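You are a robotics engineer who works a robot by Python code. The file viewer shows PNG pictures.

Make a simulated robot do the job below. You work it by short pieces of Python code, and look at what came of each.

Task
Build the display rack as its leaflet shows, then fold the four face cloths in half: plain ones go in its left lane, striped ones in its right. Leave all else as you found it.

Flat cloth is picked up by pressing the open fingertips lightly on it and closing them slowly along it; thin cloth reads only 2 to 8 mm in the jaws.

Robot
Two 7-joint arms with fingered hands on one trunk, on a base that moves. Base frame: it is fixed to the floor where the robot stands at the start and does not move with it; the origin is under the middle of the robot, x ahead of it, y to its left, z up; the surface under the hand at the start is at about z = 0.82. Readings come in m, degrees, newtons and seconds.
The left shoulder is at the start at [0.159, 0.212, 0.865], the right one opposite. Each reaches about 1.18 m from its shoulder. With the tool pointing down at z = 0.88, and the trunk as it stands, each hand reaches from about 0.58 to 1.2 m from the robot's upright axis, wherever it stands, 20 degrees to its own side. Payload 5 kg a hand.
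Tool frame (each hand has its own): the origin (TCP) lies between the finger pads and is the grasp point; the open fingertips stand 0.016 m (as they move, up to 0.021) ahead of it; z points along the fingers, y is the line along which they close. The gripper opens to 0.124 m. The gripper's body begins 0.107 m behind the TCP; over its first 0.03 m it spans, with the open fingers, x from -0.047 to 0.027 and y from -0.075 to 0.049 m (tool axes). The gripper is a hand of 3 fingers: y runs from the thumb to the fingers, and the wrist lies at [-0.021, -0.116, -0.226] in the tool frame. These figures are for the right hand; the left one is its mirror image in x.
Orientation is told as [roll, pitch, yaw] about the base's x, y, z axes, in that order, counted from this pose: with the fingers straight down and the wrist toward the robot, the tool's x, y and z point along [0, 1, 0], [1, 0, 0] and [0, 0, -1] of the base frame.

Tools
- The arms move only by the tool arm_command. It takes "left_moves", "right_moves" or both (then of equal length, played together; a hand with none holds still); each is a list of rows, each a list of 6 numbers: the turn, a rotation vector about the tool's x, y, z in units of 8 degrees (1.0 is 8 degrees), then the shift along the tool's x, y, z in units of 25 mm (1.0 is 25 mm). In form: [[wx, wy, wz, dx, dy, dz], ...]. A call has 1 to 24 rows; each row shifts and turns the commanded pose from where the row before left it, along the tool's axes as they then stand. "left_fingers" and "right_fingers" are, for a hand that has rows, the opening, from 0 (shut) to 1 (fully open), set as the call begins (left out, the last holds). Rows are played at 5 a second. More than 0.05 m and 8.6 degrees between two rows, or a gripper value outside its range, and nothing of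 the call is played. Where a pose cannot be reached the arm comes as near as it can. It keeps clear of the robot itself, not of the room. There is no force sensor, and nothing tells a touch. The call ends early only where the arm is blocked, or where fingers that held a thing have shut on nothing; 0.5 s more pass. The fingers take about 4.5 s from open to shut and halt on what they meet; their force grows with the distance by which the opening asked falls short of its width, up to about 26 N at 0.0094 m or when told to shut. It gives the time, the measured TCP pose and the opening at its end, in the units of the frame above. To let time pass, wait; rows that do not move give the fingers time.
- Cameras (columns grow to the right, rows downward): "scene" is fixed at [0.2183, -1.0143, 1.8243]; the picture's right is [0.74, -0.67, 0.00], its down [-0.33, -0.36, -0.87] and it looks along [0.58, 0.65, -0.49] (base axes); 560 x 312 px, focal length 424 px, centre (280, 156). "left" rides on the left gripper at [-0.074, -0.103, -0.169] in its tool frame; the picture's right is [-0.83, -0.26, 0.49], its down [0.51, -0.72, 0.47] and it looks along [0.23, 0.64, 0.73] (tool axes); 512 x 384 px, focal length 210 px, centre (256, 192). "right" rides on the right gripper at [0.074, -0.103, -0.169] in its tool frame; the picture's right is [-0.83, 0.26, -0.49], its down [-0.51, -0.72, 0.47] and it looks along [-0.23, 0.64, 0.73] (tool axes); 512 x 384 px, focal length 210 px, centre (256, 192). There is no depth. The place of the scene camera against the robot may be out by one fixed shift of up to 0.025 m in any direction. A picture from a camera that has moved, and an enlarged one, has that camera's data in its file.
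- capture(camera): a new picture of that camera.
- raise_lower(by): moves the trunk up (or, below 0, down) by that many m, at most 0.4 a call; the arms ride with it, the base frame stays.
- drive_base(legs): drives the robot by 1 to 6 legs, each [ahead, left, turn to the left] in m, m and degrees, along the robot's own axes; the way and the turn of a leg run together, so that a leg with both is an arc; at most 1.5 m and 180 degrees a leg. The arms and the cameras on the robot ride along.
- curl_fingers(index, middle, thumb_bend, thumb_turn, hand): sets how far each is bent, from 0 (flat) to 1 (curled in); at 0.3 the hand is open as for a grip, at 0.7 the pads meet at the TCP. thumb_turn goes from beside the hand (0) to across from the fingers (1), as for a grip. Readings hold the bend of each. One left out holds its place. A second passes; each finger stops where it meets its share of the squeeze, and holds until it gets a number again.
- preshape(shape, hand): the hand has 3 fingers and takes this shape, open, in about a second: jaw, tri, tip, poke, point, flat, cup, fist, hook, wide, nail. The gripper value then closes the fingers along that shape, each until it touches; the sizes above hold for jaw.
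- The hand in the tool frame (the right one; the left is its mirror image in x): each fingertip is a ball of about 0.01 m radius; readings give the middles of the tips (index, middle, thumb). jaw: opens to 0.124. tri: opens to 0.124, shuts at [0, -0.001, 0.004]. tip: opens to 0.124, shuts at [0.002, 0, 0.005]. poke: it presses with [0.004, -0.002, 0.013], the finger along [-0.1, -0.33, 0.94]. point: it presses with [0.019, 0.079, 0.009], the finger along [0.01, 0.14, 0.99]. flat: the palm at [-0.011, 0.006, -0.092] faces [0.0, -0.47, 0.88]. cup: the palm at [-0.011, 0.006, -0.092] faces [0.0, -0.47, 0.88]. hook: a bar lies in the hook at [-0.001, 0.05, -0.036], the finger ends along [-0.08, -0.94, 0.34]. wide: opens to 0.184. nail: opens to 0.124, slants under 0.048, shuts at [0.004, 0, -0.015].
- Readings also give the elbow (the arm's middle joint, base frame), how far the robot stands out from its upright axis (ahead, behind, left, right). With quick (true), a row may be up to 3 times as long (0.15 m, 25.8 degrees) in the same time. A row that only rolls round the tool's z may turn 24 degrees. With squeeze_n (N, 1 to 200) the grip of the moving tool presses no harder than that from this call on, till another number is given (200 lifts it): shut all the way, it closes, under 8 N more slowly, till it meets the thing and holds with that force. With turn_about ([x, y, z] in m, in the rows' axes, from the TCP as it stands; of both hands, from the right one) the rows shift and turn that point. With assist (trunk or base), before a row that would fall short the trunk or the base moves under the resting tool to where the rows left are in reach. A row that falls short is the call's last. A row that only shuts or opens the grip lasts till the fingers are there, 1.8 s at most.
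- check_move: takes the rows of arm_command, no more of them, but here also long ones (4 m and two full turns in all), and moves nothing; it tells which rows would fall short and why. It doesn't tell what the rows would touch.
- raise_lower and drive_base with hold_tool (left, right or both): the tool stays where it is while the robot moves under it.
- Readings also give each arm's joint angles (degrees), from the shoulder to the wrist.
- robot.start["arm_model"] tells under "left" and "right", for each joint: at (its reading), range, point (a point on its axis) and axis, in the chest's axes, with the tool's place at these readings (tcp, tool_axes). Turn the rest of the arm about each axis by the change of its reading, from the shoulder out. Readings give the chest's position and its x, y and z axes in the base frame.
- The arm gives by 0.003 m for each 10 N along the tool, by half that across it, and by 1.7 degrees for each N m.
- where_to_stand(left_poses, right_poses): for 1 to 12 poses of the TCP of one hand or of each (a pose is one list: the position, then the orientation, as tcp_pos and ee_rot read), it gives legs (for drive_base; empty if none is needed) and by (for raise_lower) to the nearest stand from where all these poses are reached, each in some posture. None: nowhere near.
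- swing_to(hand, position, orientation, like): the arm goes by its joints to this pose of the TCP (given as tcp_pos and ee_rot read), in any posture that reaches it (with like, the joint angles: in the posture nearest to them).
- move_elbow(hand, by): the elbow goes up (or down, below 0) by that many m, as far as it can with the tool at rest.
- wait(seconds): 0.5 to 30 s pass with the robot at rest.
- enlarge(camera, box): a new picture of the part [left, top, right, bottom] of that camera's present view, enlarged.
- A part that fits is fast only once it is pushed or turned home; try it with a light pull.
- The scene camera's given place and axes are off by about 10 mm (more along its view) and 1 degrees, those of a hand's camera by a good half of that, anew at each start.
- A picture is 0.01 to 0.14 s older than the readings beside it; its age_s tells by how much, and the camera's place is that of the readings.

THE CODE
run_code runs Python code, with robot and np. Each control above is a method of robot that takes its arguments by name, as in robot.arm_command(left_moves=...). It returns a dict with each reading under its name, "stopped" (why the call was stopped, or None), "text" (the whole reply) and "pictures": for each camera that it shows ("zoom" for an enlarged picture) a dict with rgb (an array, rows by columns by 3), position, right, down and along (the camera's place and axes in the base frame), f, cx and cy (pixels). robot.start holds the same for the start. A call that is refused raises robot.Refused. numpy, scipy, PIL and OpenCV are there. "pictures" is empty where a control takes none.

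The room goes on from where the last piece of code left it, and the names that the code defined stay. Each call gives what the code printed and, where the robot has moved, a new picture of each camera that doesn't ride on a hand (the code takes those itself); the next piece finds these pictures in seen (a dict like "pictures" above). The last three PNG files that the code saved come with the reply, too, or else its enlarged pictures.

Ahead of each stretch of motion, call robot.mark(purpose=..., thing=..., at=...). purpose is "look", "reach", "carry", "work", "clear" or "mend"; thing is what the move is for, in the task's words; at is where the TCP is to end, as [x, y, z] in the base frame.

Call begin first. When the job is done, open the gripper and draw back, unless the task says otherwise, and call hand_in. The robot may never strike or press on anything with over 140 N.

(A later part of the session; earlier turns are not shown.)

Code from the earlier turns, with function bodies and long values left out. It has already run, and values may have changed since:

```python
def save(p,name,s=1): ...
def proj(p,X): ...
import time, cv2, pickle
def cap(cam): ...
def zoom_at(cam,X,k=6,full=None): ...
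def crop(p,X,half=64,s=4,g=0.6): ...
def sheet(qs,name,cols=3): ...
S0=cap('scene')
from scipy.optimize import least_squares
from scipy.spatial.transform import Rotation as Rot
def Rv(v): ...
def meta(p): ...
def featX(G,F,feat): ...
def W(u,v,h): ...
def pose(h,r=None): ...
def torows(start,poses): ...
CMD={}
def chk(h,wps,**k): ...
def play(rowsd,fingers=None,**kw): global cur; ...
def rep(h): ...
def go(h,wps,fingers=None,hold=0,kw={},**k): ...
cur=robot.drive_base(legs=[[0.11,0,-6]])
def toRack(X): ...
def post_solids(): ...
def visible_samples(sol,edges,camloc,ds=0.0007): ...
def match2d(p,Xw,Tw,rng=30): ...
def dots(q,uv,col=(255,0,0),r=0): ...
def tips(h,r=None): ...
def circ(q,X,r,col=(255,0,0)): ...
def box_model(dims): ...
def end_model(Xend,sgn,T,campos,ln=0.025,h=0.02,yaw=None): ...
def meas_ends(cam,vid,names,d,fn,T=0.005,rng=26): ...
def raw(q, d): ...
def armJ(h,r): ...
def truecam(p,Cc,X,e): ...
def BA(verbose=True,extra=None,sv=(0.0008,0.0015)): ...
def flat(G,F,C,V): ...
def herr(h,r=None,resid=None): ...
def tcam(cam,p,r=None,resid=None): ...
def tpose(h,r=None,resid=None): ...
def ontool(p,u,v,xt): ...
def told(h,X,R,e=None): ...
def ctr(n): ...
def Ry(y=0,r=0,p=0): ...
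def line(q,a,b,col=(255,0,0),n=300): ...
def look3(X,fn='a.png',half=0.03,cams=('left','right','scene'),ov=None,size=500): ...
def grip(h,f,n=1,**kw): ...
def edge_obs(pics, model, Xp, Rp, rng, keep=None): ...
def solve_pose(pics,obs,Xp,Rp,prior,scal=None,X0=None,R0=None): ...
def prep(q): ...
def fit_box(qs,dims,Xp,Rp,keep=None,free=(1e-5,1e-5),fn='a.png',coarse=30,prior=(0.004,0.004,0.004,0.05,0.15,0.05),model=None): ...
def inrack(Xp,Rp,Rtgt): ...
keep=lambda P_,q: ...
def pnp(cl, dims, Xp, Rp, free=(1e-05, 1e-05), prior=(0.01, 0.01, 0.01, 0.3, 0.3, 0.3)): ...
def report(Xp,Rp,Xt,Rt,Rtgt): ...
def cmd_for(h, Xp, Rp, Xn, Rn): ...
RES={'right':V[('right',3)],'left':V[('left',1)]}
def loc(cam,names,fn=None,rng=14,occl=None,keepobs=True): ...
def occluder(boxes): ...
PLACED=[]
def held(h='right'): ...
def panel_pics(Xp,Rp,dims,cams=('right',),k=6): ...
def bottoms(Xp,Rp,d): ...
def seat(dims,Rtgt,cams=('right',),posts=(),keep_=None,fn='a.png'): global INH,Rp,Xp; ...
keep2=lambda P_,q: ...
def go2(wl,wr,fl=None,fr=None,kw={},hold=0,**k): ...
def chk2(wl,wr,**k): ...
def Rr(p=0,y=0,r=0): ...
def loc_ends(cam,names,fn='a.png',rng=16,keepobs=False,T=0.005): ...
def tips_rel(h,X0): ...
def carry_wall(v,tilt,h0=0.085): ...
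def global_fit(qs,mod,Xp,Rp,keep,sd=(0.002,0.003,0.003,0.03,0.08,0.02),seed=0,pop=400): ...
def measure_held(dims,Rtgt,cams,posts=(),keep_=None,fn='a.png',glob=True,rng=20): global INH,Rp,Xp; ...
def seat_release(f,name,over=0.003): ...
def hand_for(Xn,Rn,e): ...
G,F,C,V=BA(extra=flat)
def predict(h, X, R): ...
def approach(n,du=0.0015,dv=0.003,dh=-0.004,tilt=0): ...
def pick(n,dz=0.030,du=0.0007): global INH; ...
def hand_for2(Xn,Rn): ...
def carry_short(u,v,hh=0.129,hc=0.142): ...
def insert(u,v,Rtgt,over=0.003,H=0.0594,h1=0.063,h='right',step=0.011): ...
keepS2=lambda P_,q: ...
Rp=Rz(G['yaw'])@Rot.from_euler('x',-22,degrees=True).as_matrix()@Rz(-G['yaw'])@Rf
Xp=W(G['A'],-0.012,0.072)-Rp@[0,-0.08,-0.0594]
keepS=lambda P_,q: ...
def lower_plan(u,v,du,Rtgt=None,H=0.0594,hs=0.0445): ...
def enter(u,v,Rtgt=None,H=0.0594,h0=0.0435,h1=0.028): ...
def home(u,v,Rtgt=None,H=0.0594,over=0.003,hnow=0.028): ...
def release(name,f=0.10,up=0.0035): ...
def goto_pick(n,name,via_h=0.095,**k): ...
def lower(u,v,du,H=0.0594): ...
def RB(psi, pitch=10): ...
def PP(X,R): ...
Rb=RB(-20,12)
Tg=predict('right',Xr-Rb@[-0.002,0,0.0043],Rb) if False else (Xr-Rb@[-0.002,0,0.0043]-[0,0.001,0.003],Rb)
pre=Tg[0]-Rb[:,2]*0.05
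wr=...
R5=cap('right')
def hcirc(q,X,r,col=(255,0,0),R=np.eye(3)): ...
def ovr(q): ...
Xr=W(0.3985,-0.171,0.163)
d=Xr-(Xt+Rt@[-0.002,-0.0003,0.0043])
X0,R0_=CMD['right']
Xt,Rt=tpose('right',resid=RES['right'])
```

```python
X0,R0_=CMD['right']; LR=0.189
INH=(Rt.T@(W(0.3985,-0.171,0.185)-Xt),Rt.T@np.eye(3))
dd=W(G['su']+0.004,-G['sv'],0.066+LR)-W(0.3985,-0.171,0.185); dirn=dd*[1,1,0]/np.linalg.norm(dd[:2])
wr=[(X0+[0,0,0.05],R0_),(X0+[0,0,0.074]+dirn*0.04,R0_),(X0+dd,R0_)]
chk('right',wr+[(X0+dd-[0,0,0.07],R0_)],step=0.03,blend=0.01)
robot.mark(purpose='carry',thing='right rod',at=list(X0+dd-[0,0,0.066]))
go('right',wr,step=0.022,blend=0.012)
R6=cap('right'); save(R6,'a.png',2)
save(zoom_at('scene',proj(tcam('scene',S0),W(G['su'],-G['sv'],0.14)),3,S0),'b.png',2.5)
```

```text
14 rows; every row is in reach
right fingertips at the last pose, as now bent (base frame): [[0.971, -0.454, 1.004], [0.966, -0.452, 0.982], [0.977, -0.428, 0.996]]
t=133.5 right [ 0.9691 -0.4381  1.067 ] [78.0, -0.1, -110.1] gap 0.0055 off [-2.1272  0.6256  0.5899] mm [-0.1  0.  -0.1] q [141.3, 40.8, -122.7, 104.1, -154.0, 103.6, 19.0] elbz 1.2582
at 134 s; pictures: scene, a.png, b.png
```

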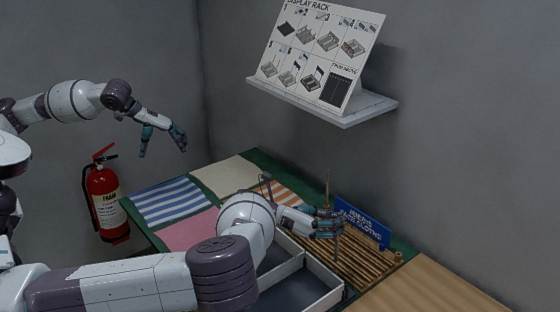

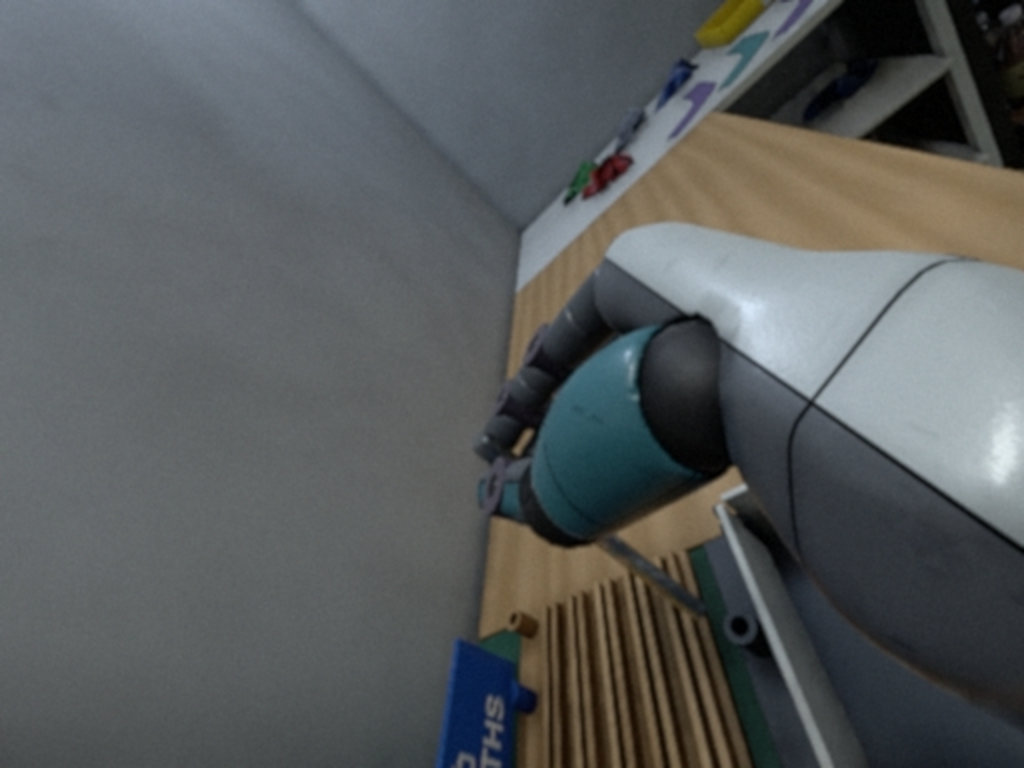

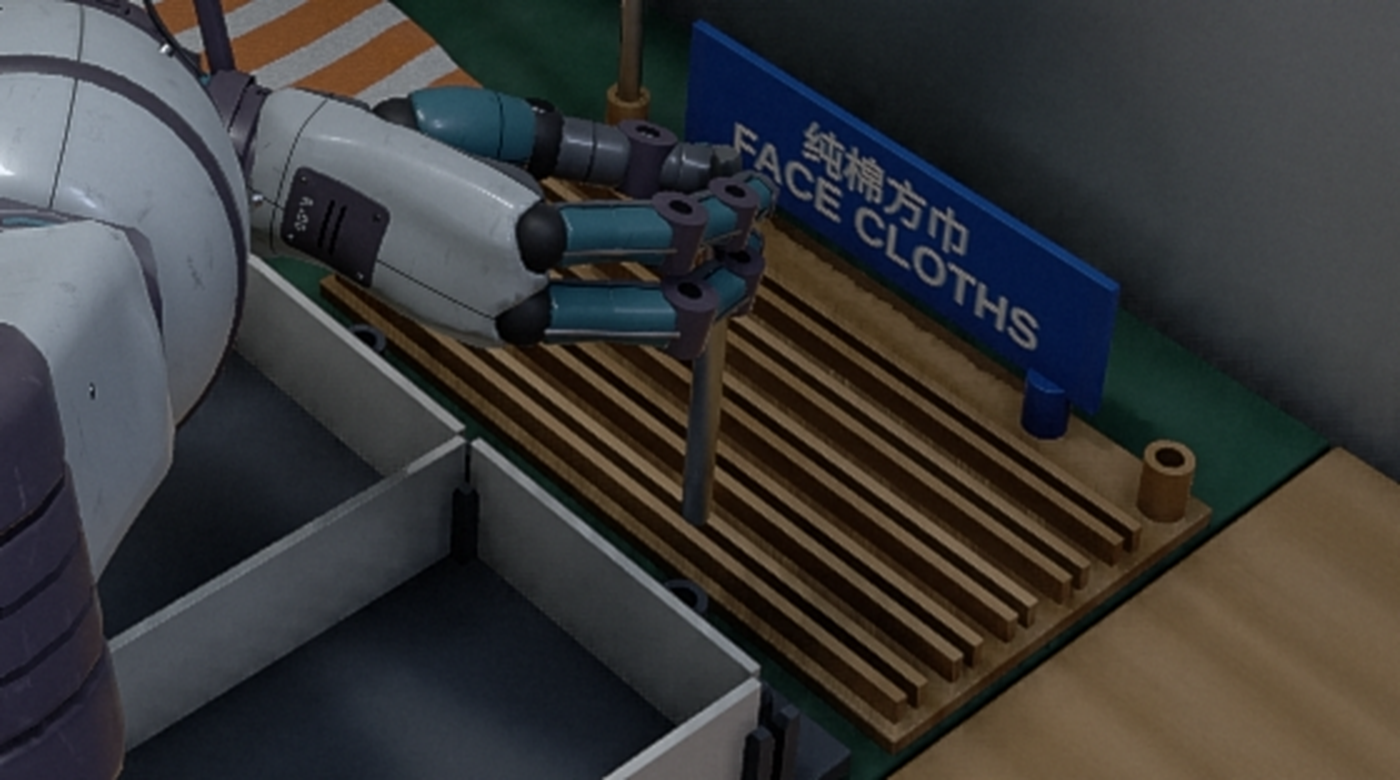

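```python
RR=0.0058
def rod_model(cl,L=None,n=16):
    L=L or LR; an=np.linspace(0,2*np.pi,n+1); c=lambda a,r,h:np.array([r*np.cos(a),r*np.sin(a),h])
    a0=np.arctan2(cl[1],cl[0]); da=np.arccos(RR/np.hypot(*cl[:2])); e=[]
    for s in(1,-1):
        a=a0+s*da; e+=[(c(a,RR,-0.004),c(a,RR,-L+0.004))]
    for a,b in zip(an,an[1:]): e+=[(c(a,0.0039,0),c(b,0.0039,0)),(c(a,0.0039,-L),c(b,0.0039,-L))]
    sol=[np.array([c(a,r*0.97,h) for a in an[:-1] for r,h in((0.0039,0),(RR,-0.004),(RR,-L+0.004),(0.0039,-L))])]
    return sol,e
def rod_pics(Xp,Rp,spec):
    qs=[]
    for cam,s,k in spec:
        full=cap(cam); fc=tcam(cam,full,resid=RES.get(cam)); qs.append(tcam(cam,zoom_at(cam,proj(fc,Xp+Rp@[0,0,-s]),k,full),resid=RES.get(cam)))
    return qs
def rod_over(Xp,Rp):
    def f(q):
        cl=Rp.T@(q['position']-Xp); Pp,T=visible_samples(*rod_model(cl),cl,ds=0.0005); dots(q,proj(q,Pp@Rp.T+Xp))
    return f
def measure_rod(sock,glob=True,lo=0.085,hi=1,fn='a.png',rng=20):
    global Xp,Rp,INH
    if sock: loc('right',sock,'b.png',rng=rng,occl=occluder(PLACED),keepobs=False)
    Xp,Rp=held(); qs=rod_pics(Xp,Rp,[('right',LR-0.04,6),('right',0.005,6),('scene',LR-0.05,6)])
    def kp(P_,q):
        if np.linalg.norm(q['position']-Xp)<0.5: return ((P_[:,2]<-lo)&(P_[:,2]>-hi))|(P_[:,2]>-0.012)
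        return (P_[:,2]<-0.075)&(P_[:,2]>-hi)
    if glob: Xp,Rp=global_fit(qs,rod_model,Xp,Rp,kp,sd=(0.0012,0.0012,0.001,0.03,0.03,1e-4))
    Xp,Rp,_=fit_box(qs,(1,1,1),Xp,Rp,kp,coarse=0,fn=fn,model=rod_model,prior=(0.001,0.001,0.001,0.03,0.03,1e-4))
    Xt,Rt=tpose('right',resid=RES['right']); INH=(Rt.T@(Xp-Xt),Rt.T@Rp)
    print('top',(toRack(Xp)*1000).round(1),'bottom',(toRack(Xp+Rp@[0,0,-LR])*1000).round(1),'socket',G['su'],G['sv'],'top in tool',(INH[0]*1000).round(1))
measure_rod(['SR'])
```

```text
SR [21.2  6.4] q 2.41; 
resid [ 3.  -1.7  1.1] [-0.11 -0.12  0.  ] px [-0.2 -0.1]
global [np.float64(0.672), np.float64(0.671), np.float64(0.67), np.float64(0.669)]
fit n 24 med px 0.53 sd mm [0.37 0.5  1.  ] deg [0.22 0.16 0.01] dims [1. 1. 1.]
top [ 175.9 -102.9  254.9] bottom [181.2 -97.6  66. ] socket 0.1741785649399125 0.10006876075835966 top in tool [19.   2.6 -4.1]
at 134 s; pictures: b.png, a.png
```

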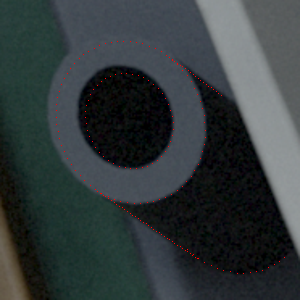

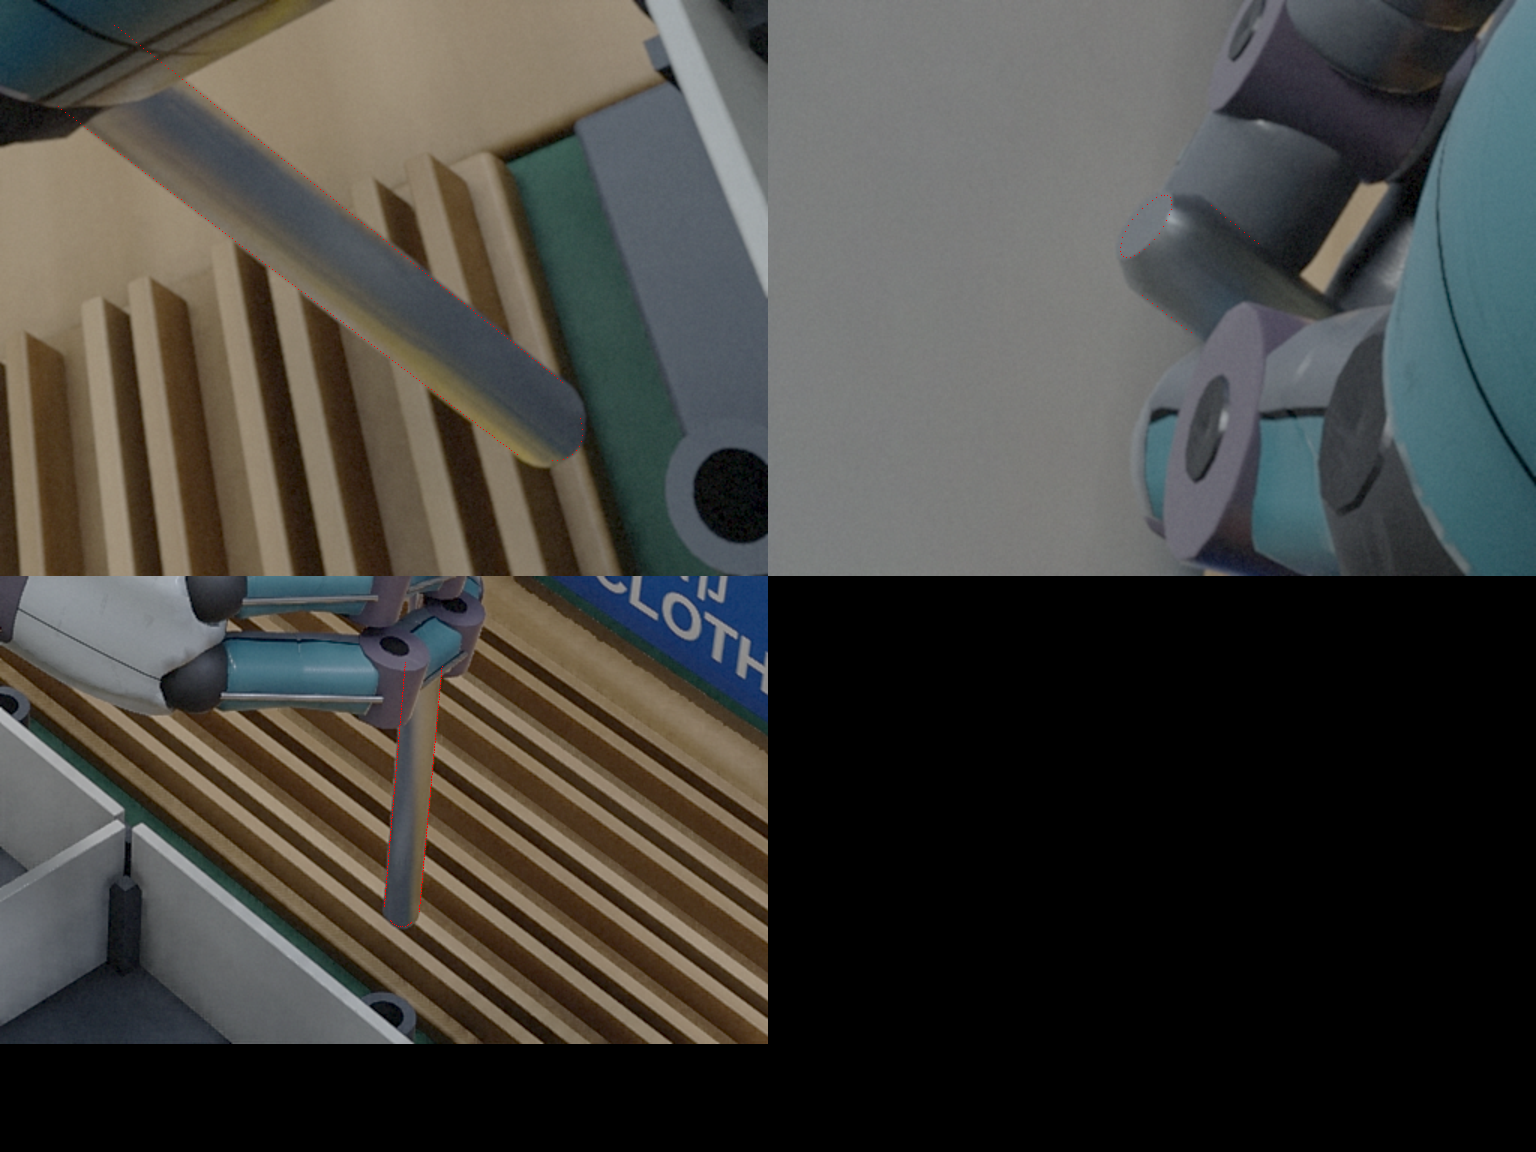

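```python
def sock_top(cam,side,full=None,rng=25,ri=0.0066,ro=0.0103,X=None,keepf=None):
    full=full or cap(cam); fc=tcam(cam,full,resid=RES.get(cam)); X=featX(G,None,('sock',side)) if X is None else X
    t=np.linspace(0,2*np.pi,70,endpoint=False)[:,None]; cs=np.c_[np.cos(t),np.sin(t),0*t]; T=np.c_[-np.sin(t),np.cos(t),0*t]
    Xw=np.r_[X+ri*cs,X+ro*cs]; Tw=np.r_[T,T]; m=occluder(PLACED)(Xw,fc['position'])
    if keepf: m&=keepf(Xw,fc)
    Xw,Tw=Xw[m],Tw[m]
    z=zoom_at(cam,proj(fc,X),6,full); zc=tcam(cam,z,resid=RES.get(cam)); sh,ql,uv=match2d(zc,Xw,Tw,rng)
    half=int(max(25,np.ptp(uv,axis=0).max()*1.0)); q=crop(zc,uv.mean(0)+sh,half,250/half)
    dots(q,(uv+sh-[zc['cx'],zc['cy']])*250/half+[q['cx'],q['cy']]); q['rgb']=cv2.resize(q['rgb'],(500,500)); print(cam,'sock',sh.round(1),round(ql,2))
    return (meta(z),proj(zc,X)+sh,X),q
def resid_from(obs,cam='right'):
    f=lambda x:np.r_[np.ravel([(proj(tcam(cam,p,resid=x),X)-uv)/0.7 for p,uv,X in obs]),x/np.r_[[0.0012]*3,[0.003]*3]]
    s=least_squares(f,RES[cam],loss='soft_l1',x_scale=1e-3); RES[cam]=s.x; print('resid',(s.x[:3]*1000).round(1),np.degrees(s.x[3:]).round(2),s.fun[:-6].round(1))
RES['right']=np.zeros(6)
o1,q1=sock_top('right','R'); o2,q2=sock_top('right','R',X=W(0.3985,-0.171,0.022),ri=0.0063,ro=0.0103); o3,q3=sock_top('scene','R',rng=6)
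sheet([q1,q2,q3],'b.png'); resid_from([o1,o2])
measure_rod(None)
```

```text
right sock [18.7  4.3] 3.6
right sock [6.8 1.6] 3.38
scene sock [ 0.1 -0.2] 1.63
resid [ 3.6 -1.9  0.1] [-0.03  0.03  0.06] [-0.3 -0.1  0.3  0.2]
global [np.float64(0.721), np.float64(0.72), np.float64(0.72), np.float64(0.719)]
fit n 24 med px 0.57 sd mm [0.34 0.48 1.  ] deg [0.21 0.15 0.01] dims [1. 1. 1.]
top [ 176.2 -102.6  254.2] bottom [181.3 -97.4  65.4] socket 0.1741785649399125 0.10006876075835966 top in tool [19.2  2.3 -4.6]
at 134 s; pictures: b.png, a.png
```

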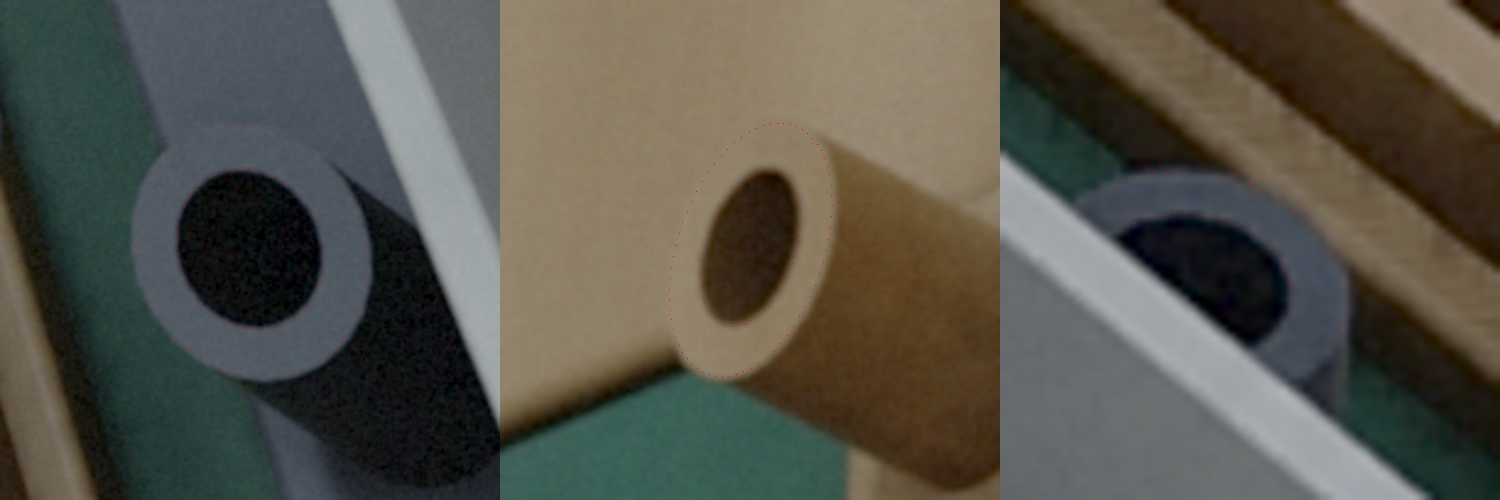

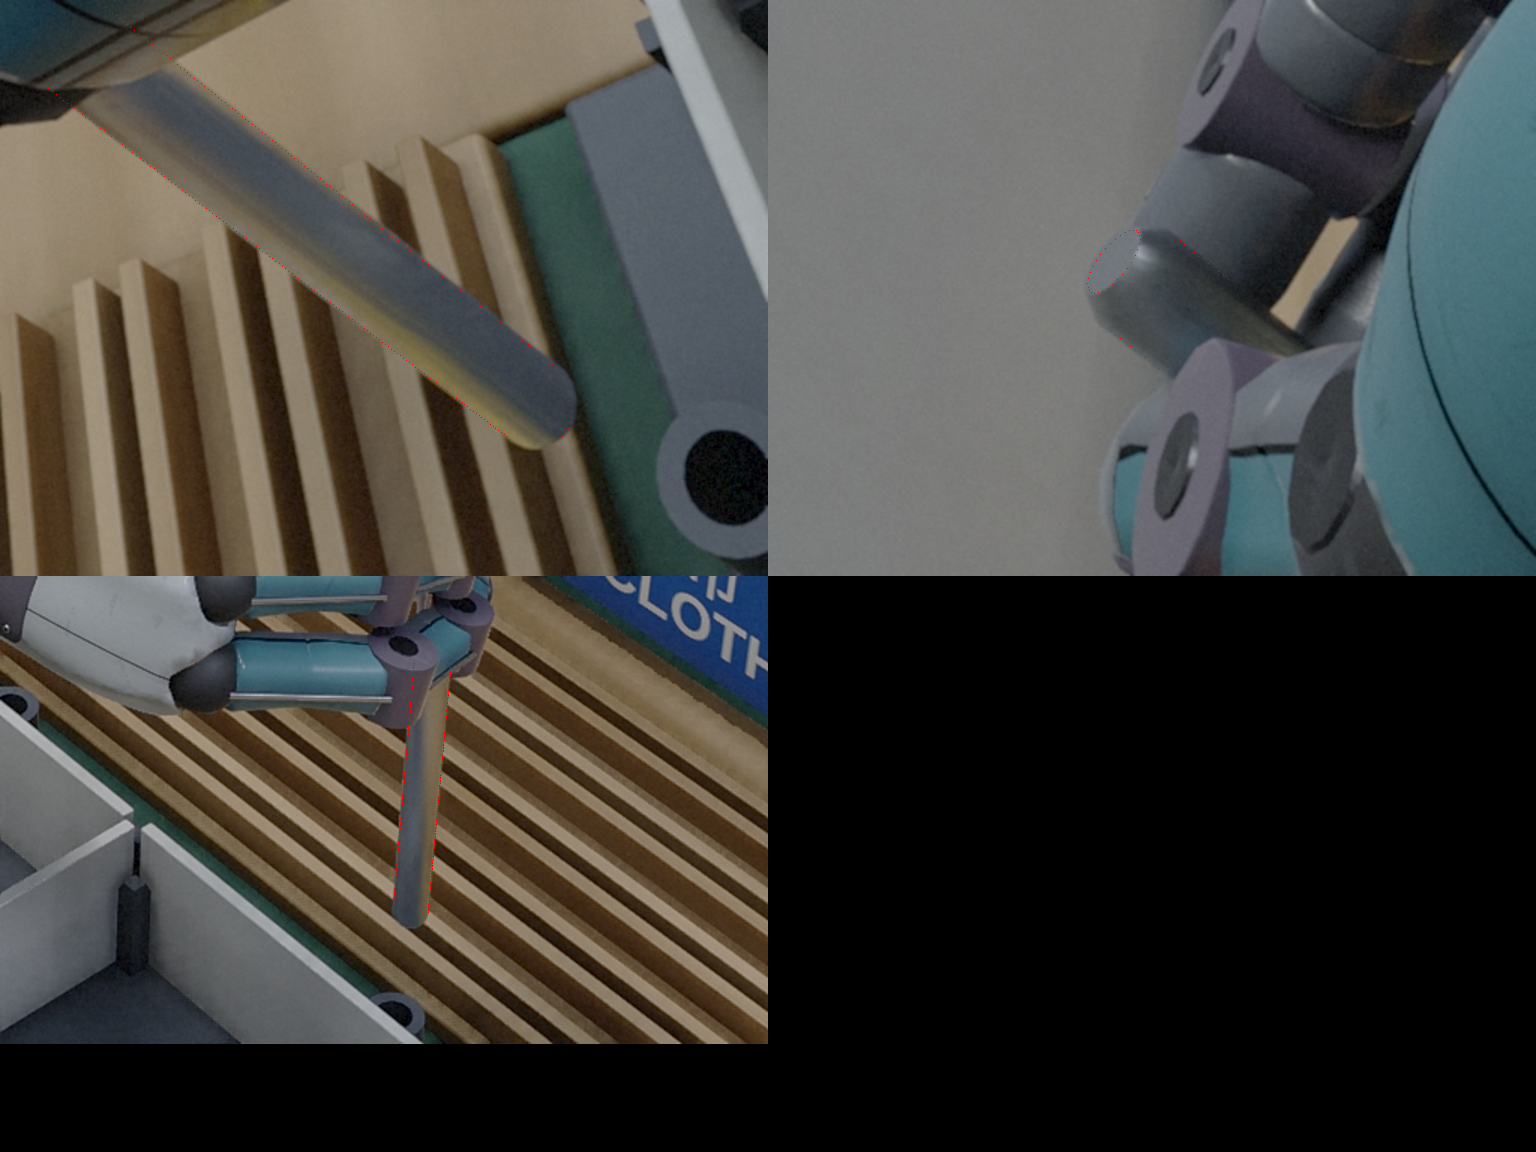

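```python
def upright(Rp):
    z=Rp[:,2]; ax=np.cross(z,[0,0,1.]); return Rv(ax)@Rp
sv_=-G['sv']
T=cmd_for('right',Xp,Rp,W(G['su'],sv_,0.0315+LR),upright(Rp))
go('right',[T],step=0.009,ang=2)
o1,q1=sock_top('right','R',rng=10,ri=0.0064,keepf=lambda X,fc:np.ones(len(X),bool)); sheet([q1],'b.png'); resid_from([o1])
measure_rod(None,glob=False)
```

```text
t=134.9 right [ 0.9672 -0.4363  1.0336] [77.3, -2.0, -110.1] gap 0.005 off [-1.4808  0.3937  0.9231] mm [-0.1 -0.3 -0.1] q [138.9, 39.9, -123.9, 103.7, -155.4, 104.3, 19.8] elbz 1.2431
right sock [-2.5  0.7] 1.97
resid [ 2.2 -1.1  1.2] [-0.06 -0.07  0.  ] [-0.1 -0. ]
fit n 24 med px 0.4 sd mm [0.37 0.52 1.  ] deg [0.22 0.16 0.01] dims [1. 1. 1.]
top [ 174.1 -100.8  222. ] bottom [174.9 -96.2  33.1] socket 0.1741785649399125 0.10006876075835966 top in tool [19.4  3.2 -3.6]
at 135 s; pictures: scene, b.png, a.png
```

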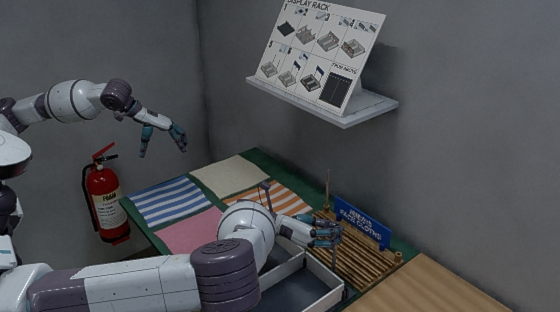

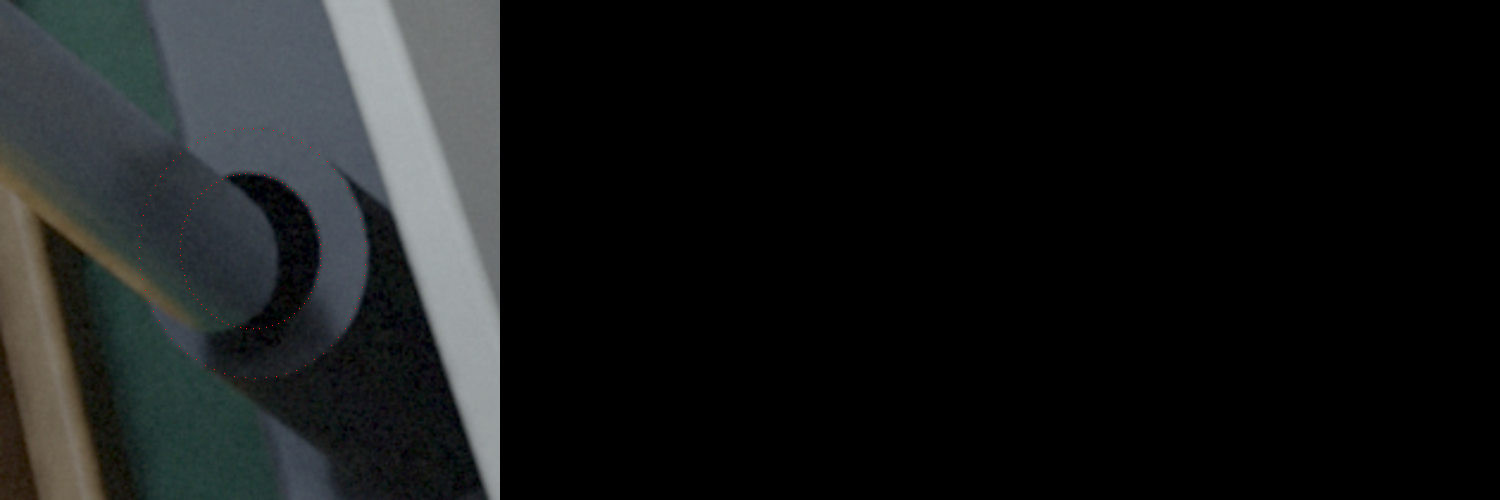

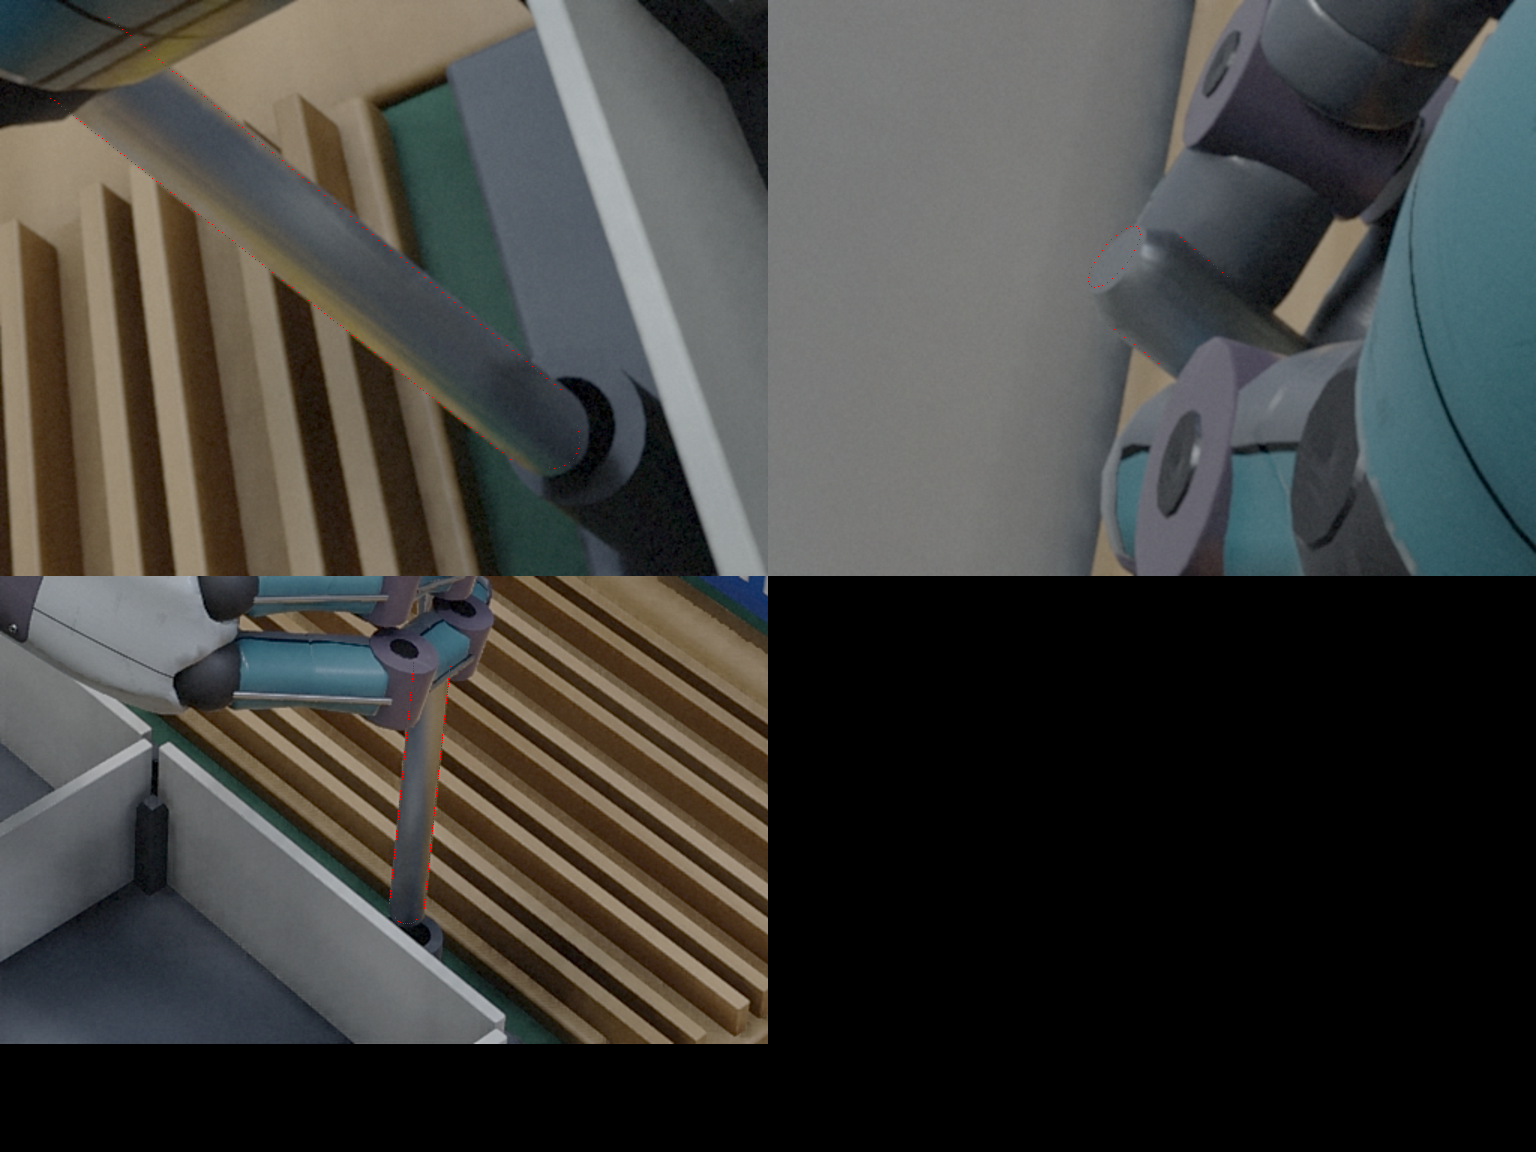

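```python
I0=INH
T=cmd_for('right',Xp,Rp,W(G['su'],sv_,0.0305+LR),upright(Rp))
go('right',[T],n=2,ease=False)
o1,q1=sock_top('right','R',rng=8,ri=0.0064); sheet([q1],'b.png',cols=1); resid_from([o1])
measure_rod(None,glob=False); print('axis in tool',I0[1][:,2],INH[1][:,2],cur['right_fingertips'])
```

```text
t=135.6 right [ 0.9671 -0.4364  1.0306] [77.4, -3.1, -110.1] gap 0.005 off [-1.6002  0.1501  0.467 ] mm [ 0.2 -0.4 -0.1] q [138.7, 39.6, -124.5, 103.5, -155.9, 104.7, 19.5] elbz 1.2419
right sock [-2.  -2.3] 1.83
resid [ 2.1 -0.7  1. ] [-0.04 -0.07  0.  ] [-0.1 -0. ]
fit n 23 med px 0.46 sd mm [0.32 0.44 1.  ] deg [0.18 0.13 0.01] dims [1. 1. 1.]
top [ 174.3 -100.7  218.8] bottom [173.4 -98.   29.8] socket 0.1741785649399125 0.10006876075835966 top in tool [19.5  3.6 -3. ]
axis in tool [ 0.9764  0.0599 -0.2076] [ 0.9776  0.0661 -0.1998] [[0.0084, 0.0139, 0.005], [-0.0156, 0.0137, 0.005], [0.0011, -0.0117, 0.004]]
at 136 s; pictures: scene, b.png, a.png
```

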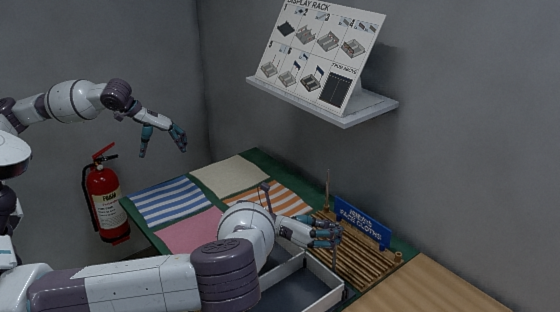

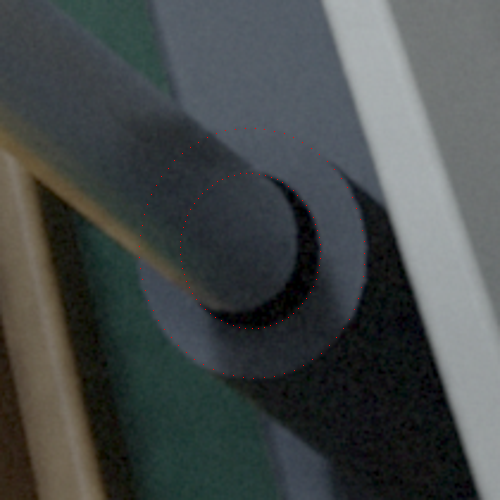

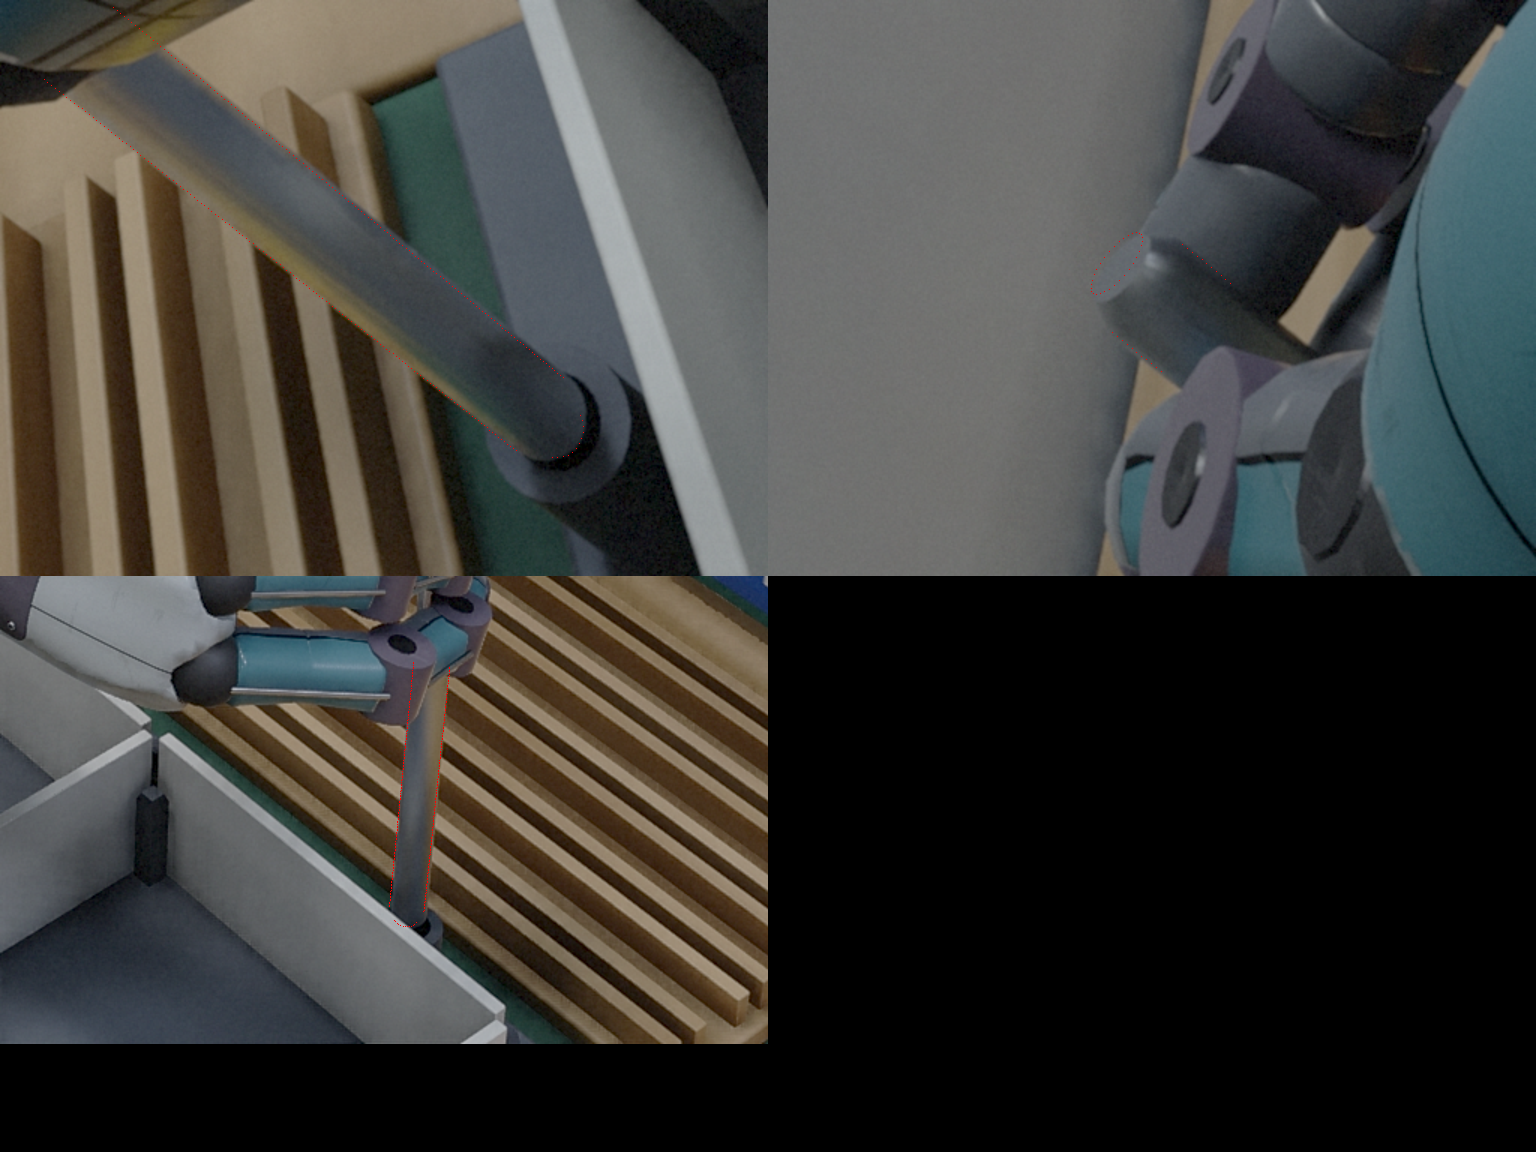

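```python
robot.mark(purpose='work',thing='right rod into its socket',at=list(CMD['right'][0]-[0,0,0.03]))
T1=cmd_for('right',Xp,Rp,W(G['su'],sv_-0.0005,0.0290+LR),upright(Rp)); T2=(T1[0]-[0,0,0.006],T1[1]); T3=(T1[0]-[0,0,0.013],T1[1])
play({'right':torows(CMD['right'],[T1,T2,T3])}); CMD['right']=T3; rep('right')
measure_rod(None,glob=False,hi=LR-0.02); print(INH[1][:,2])
```

```text
t=136.5 right [ 0.9674 -0.437   1.0171] [77.8, -4.1, -110.1] gap 0.005 off [-1.2676 -0.2153  0.7948] mm [-0.1 -0.1 -0.1] q [137.6, 39.1, -125.2, 103.0, -157.1, 105.0, 20.2] elbz 1.2352
fit n 22 med px 0.56 sd mm [0.51 0.68 1.  ] deg [0.29 0.21 0.01] dims [1. 1. 1.]
top [ 175.2 -101.9  205.3] bottom [173.6 -99.5  16.4] socket 0.1741785649399125 0.10006876075835966 top in tool [19.6  4.4 -2.2]
[ 0.9785  0.0811 -0.1899]
at 137 s; pictures: scene, a.png
```

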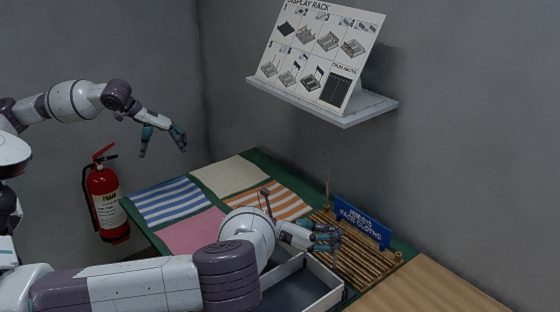

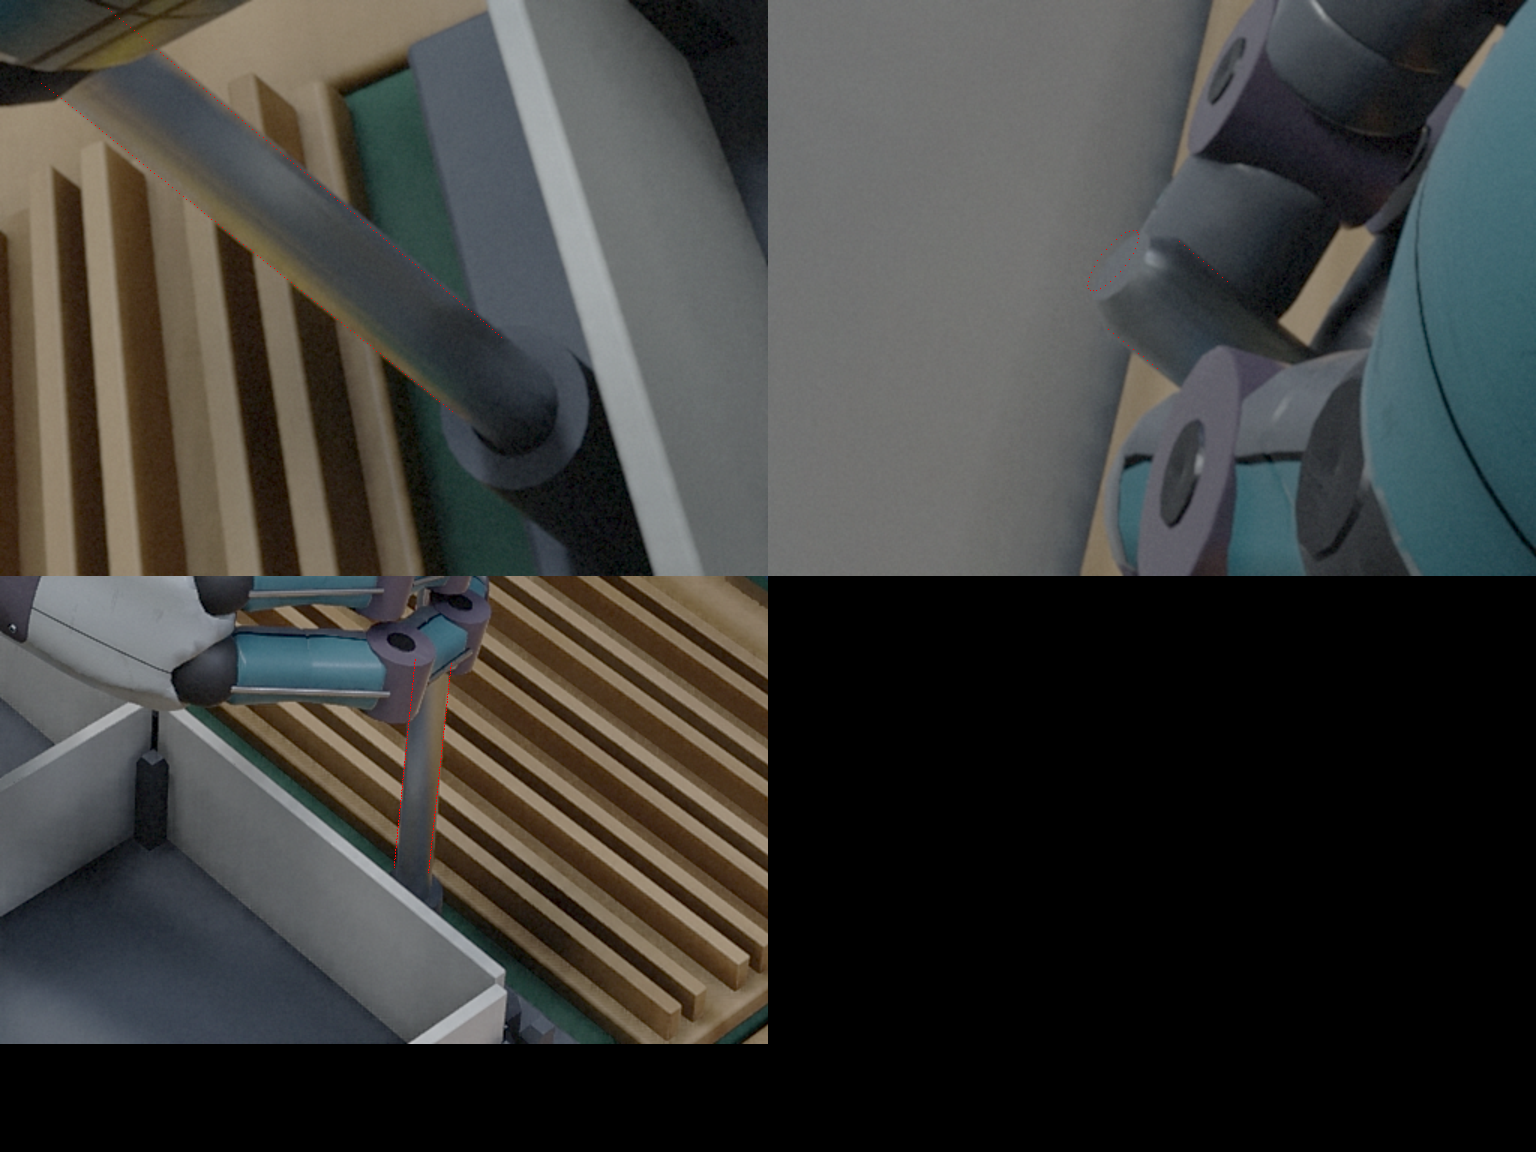

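```python
X0,R0_=CMD['right']; d=W(G['su'],sv_,LR-0.004)-Xp
go('right',[(X0+d*[1,1,0.3],R0_),(X0+d,R0_)],step=0.007,blend=0.002)
measure_rod(None,glob=False,hi=LR-0.035)
```

```text
t=137.6 right [ 0.9656 -0.4344  1.0006] [78.2, -4.2, -110.1] gap 0.005 off [-2.1566  0.5504  4.6241] mm [-0.3 -0.5 -0. ] q [135.9, 38.6, -125.5, 102.5, -158.1, 105.3, 21.5] elbz 1.2238
fit n 16 med px 0.59 sd mm [0.45 0.69 1.  ] deg [0.35 0.23 0.01] dims [1. 1. 1.]
top [173.8 -99.8 188.8] bottom [173.1 -98.6  -0.2] socket 0.1741785649399125 0.10006876075835966 top in tool [19.7  4.7 -1.5]
at 138 s; pictures: scene, a.png
```

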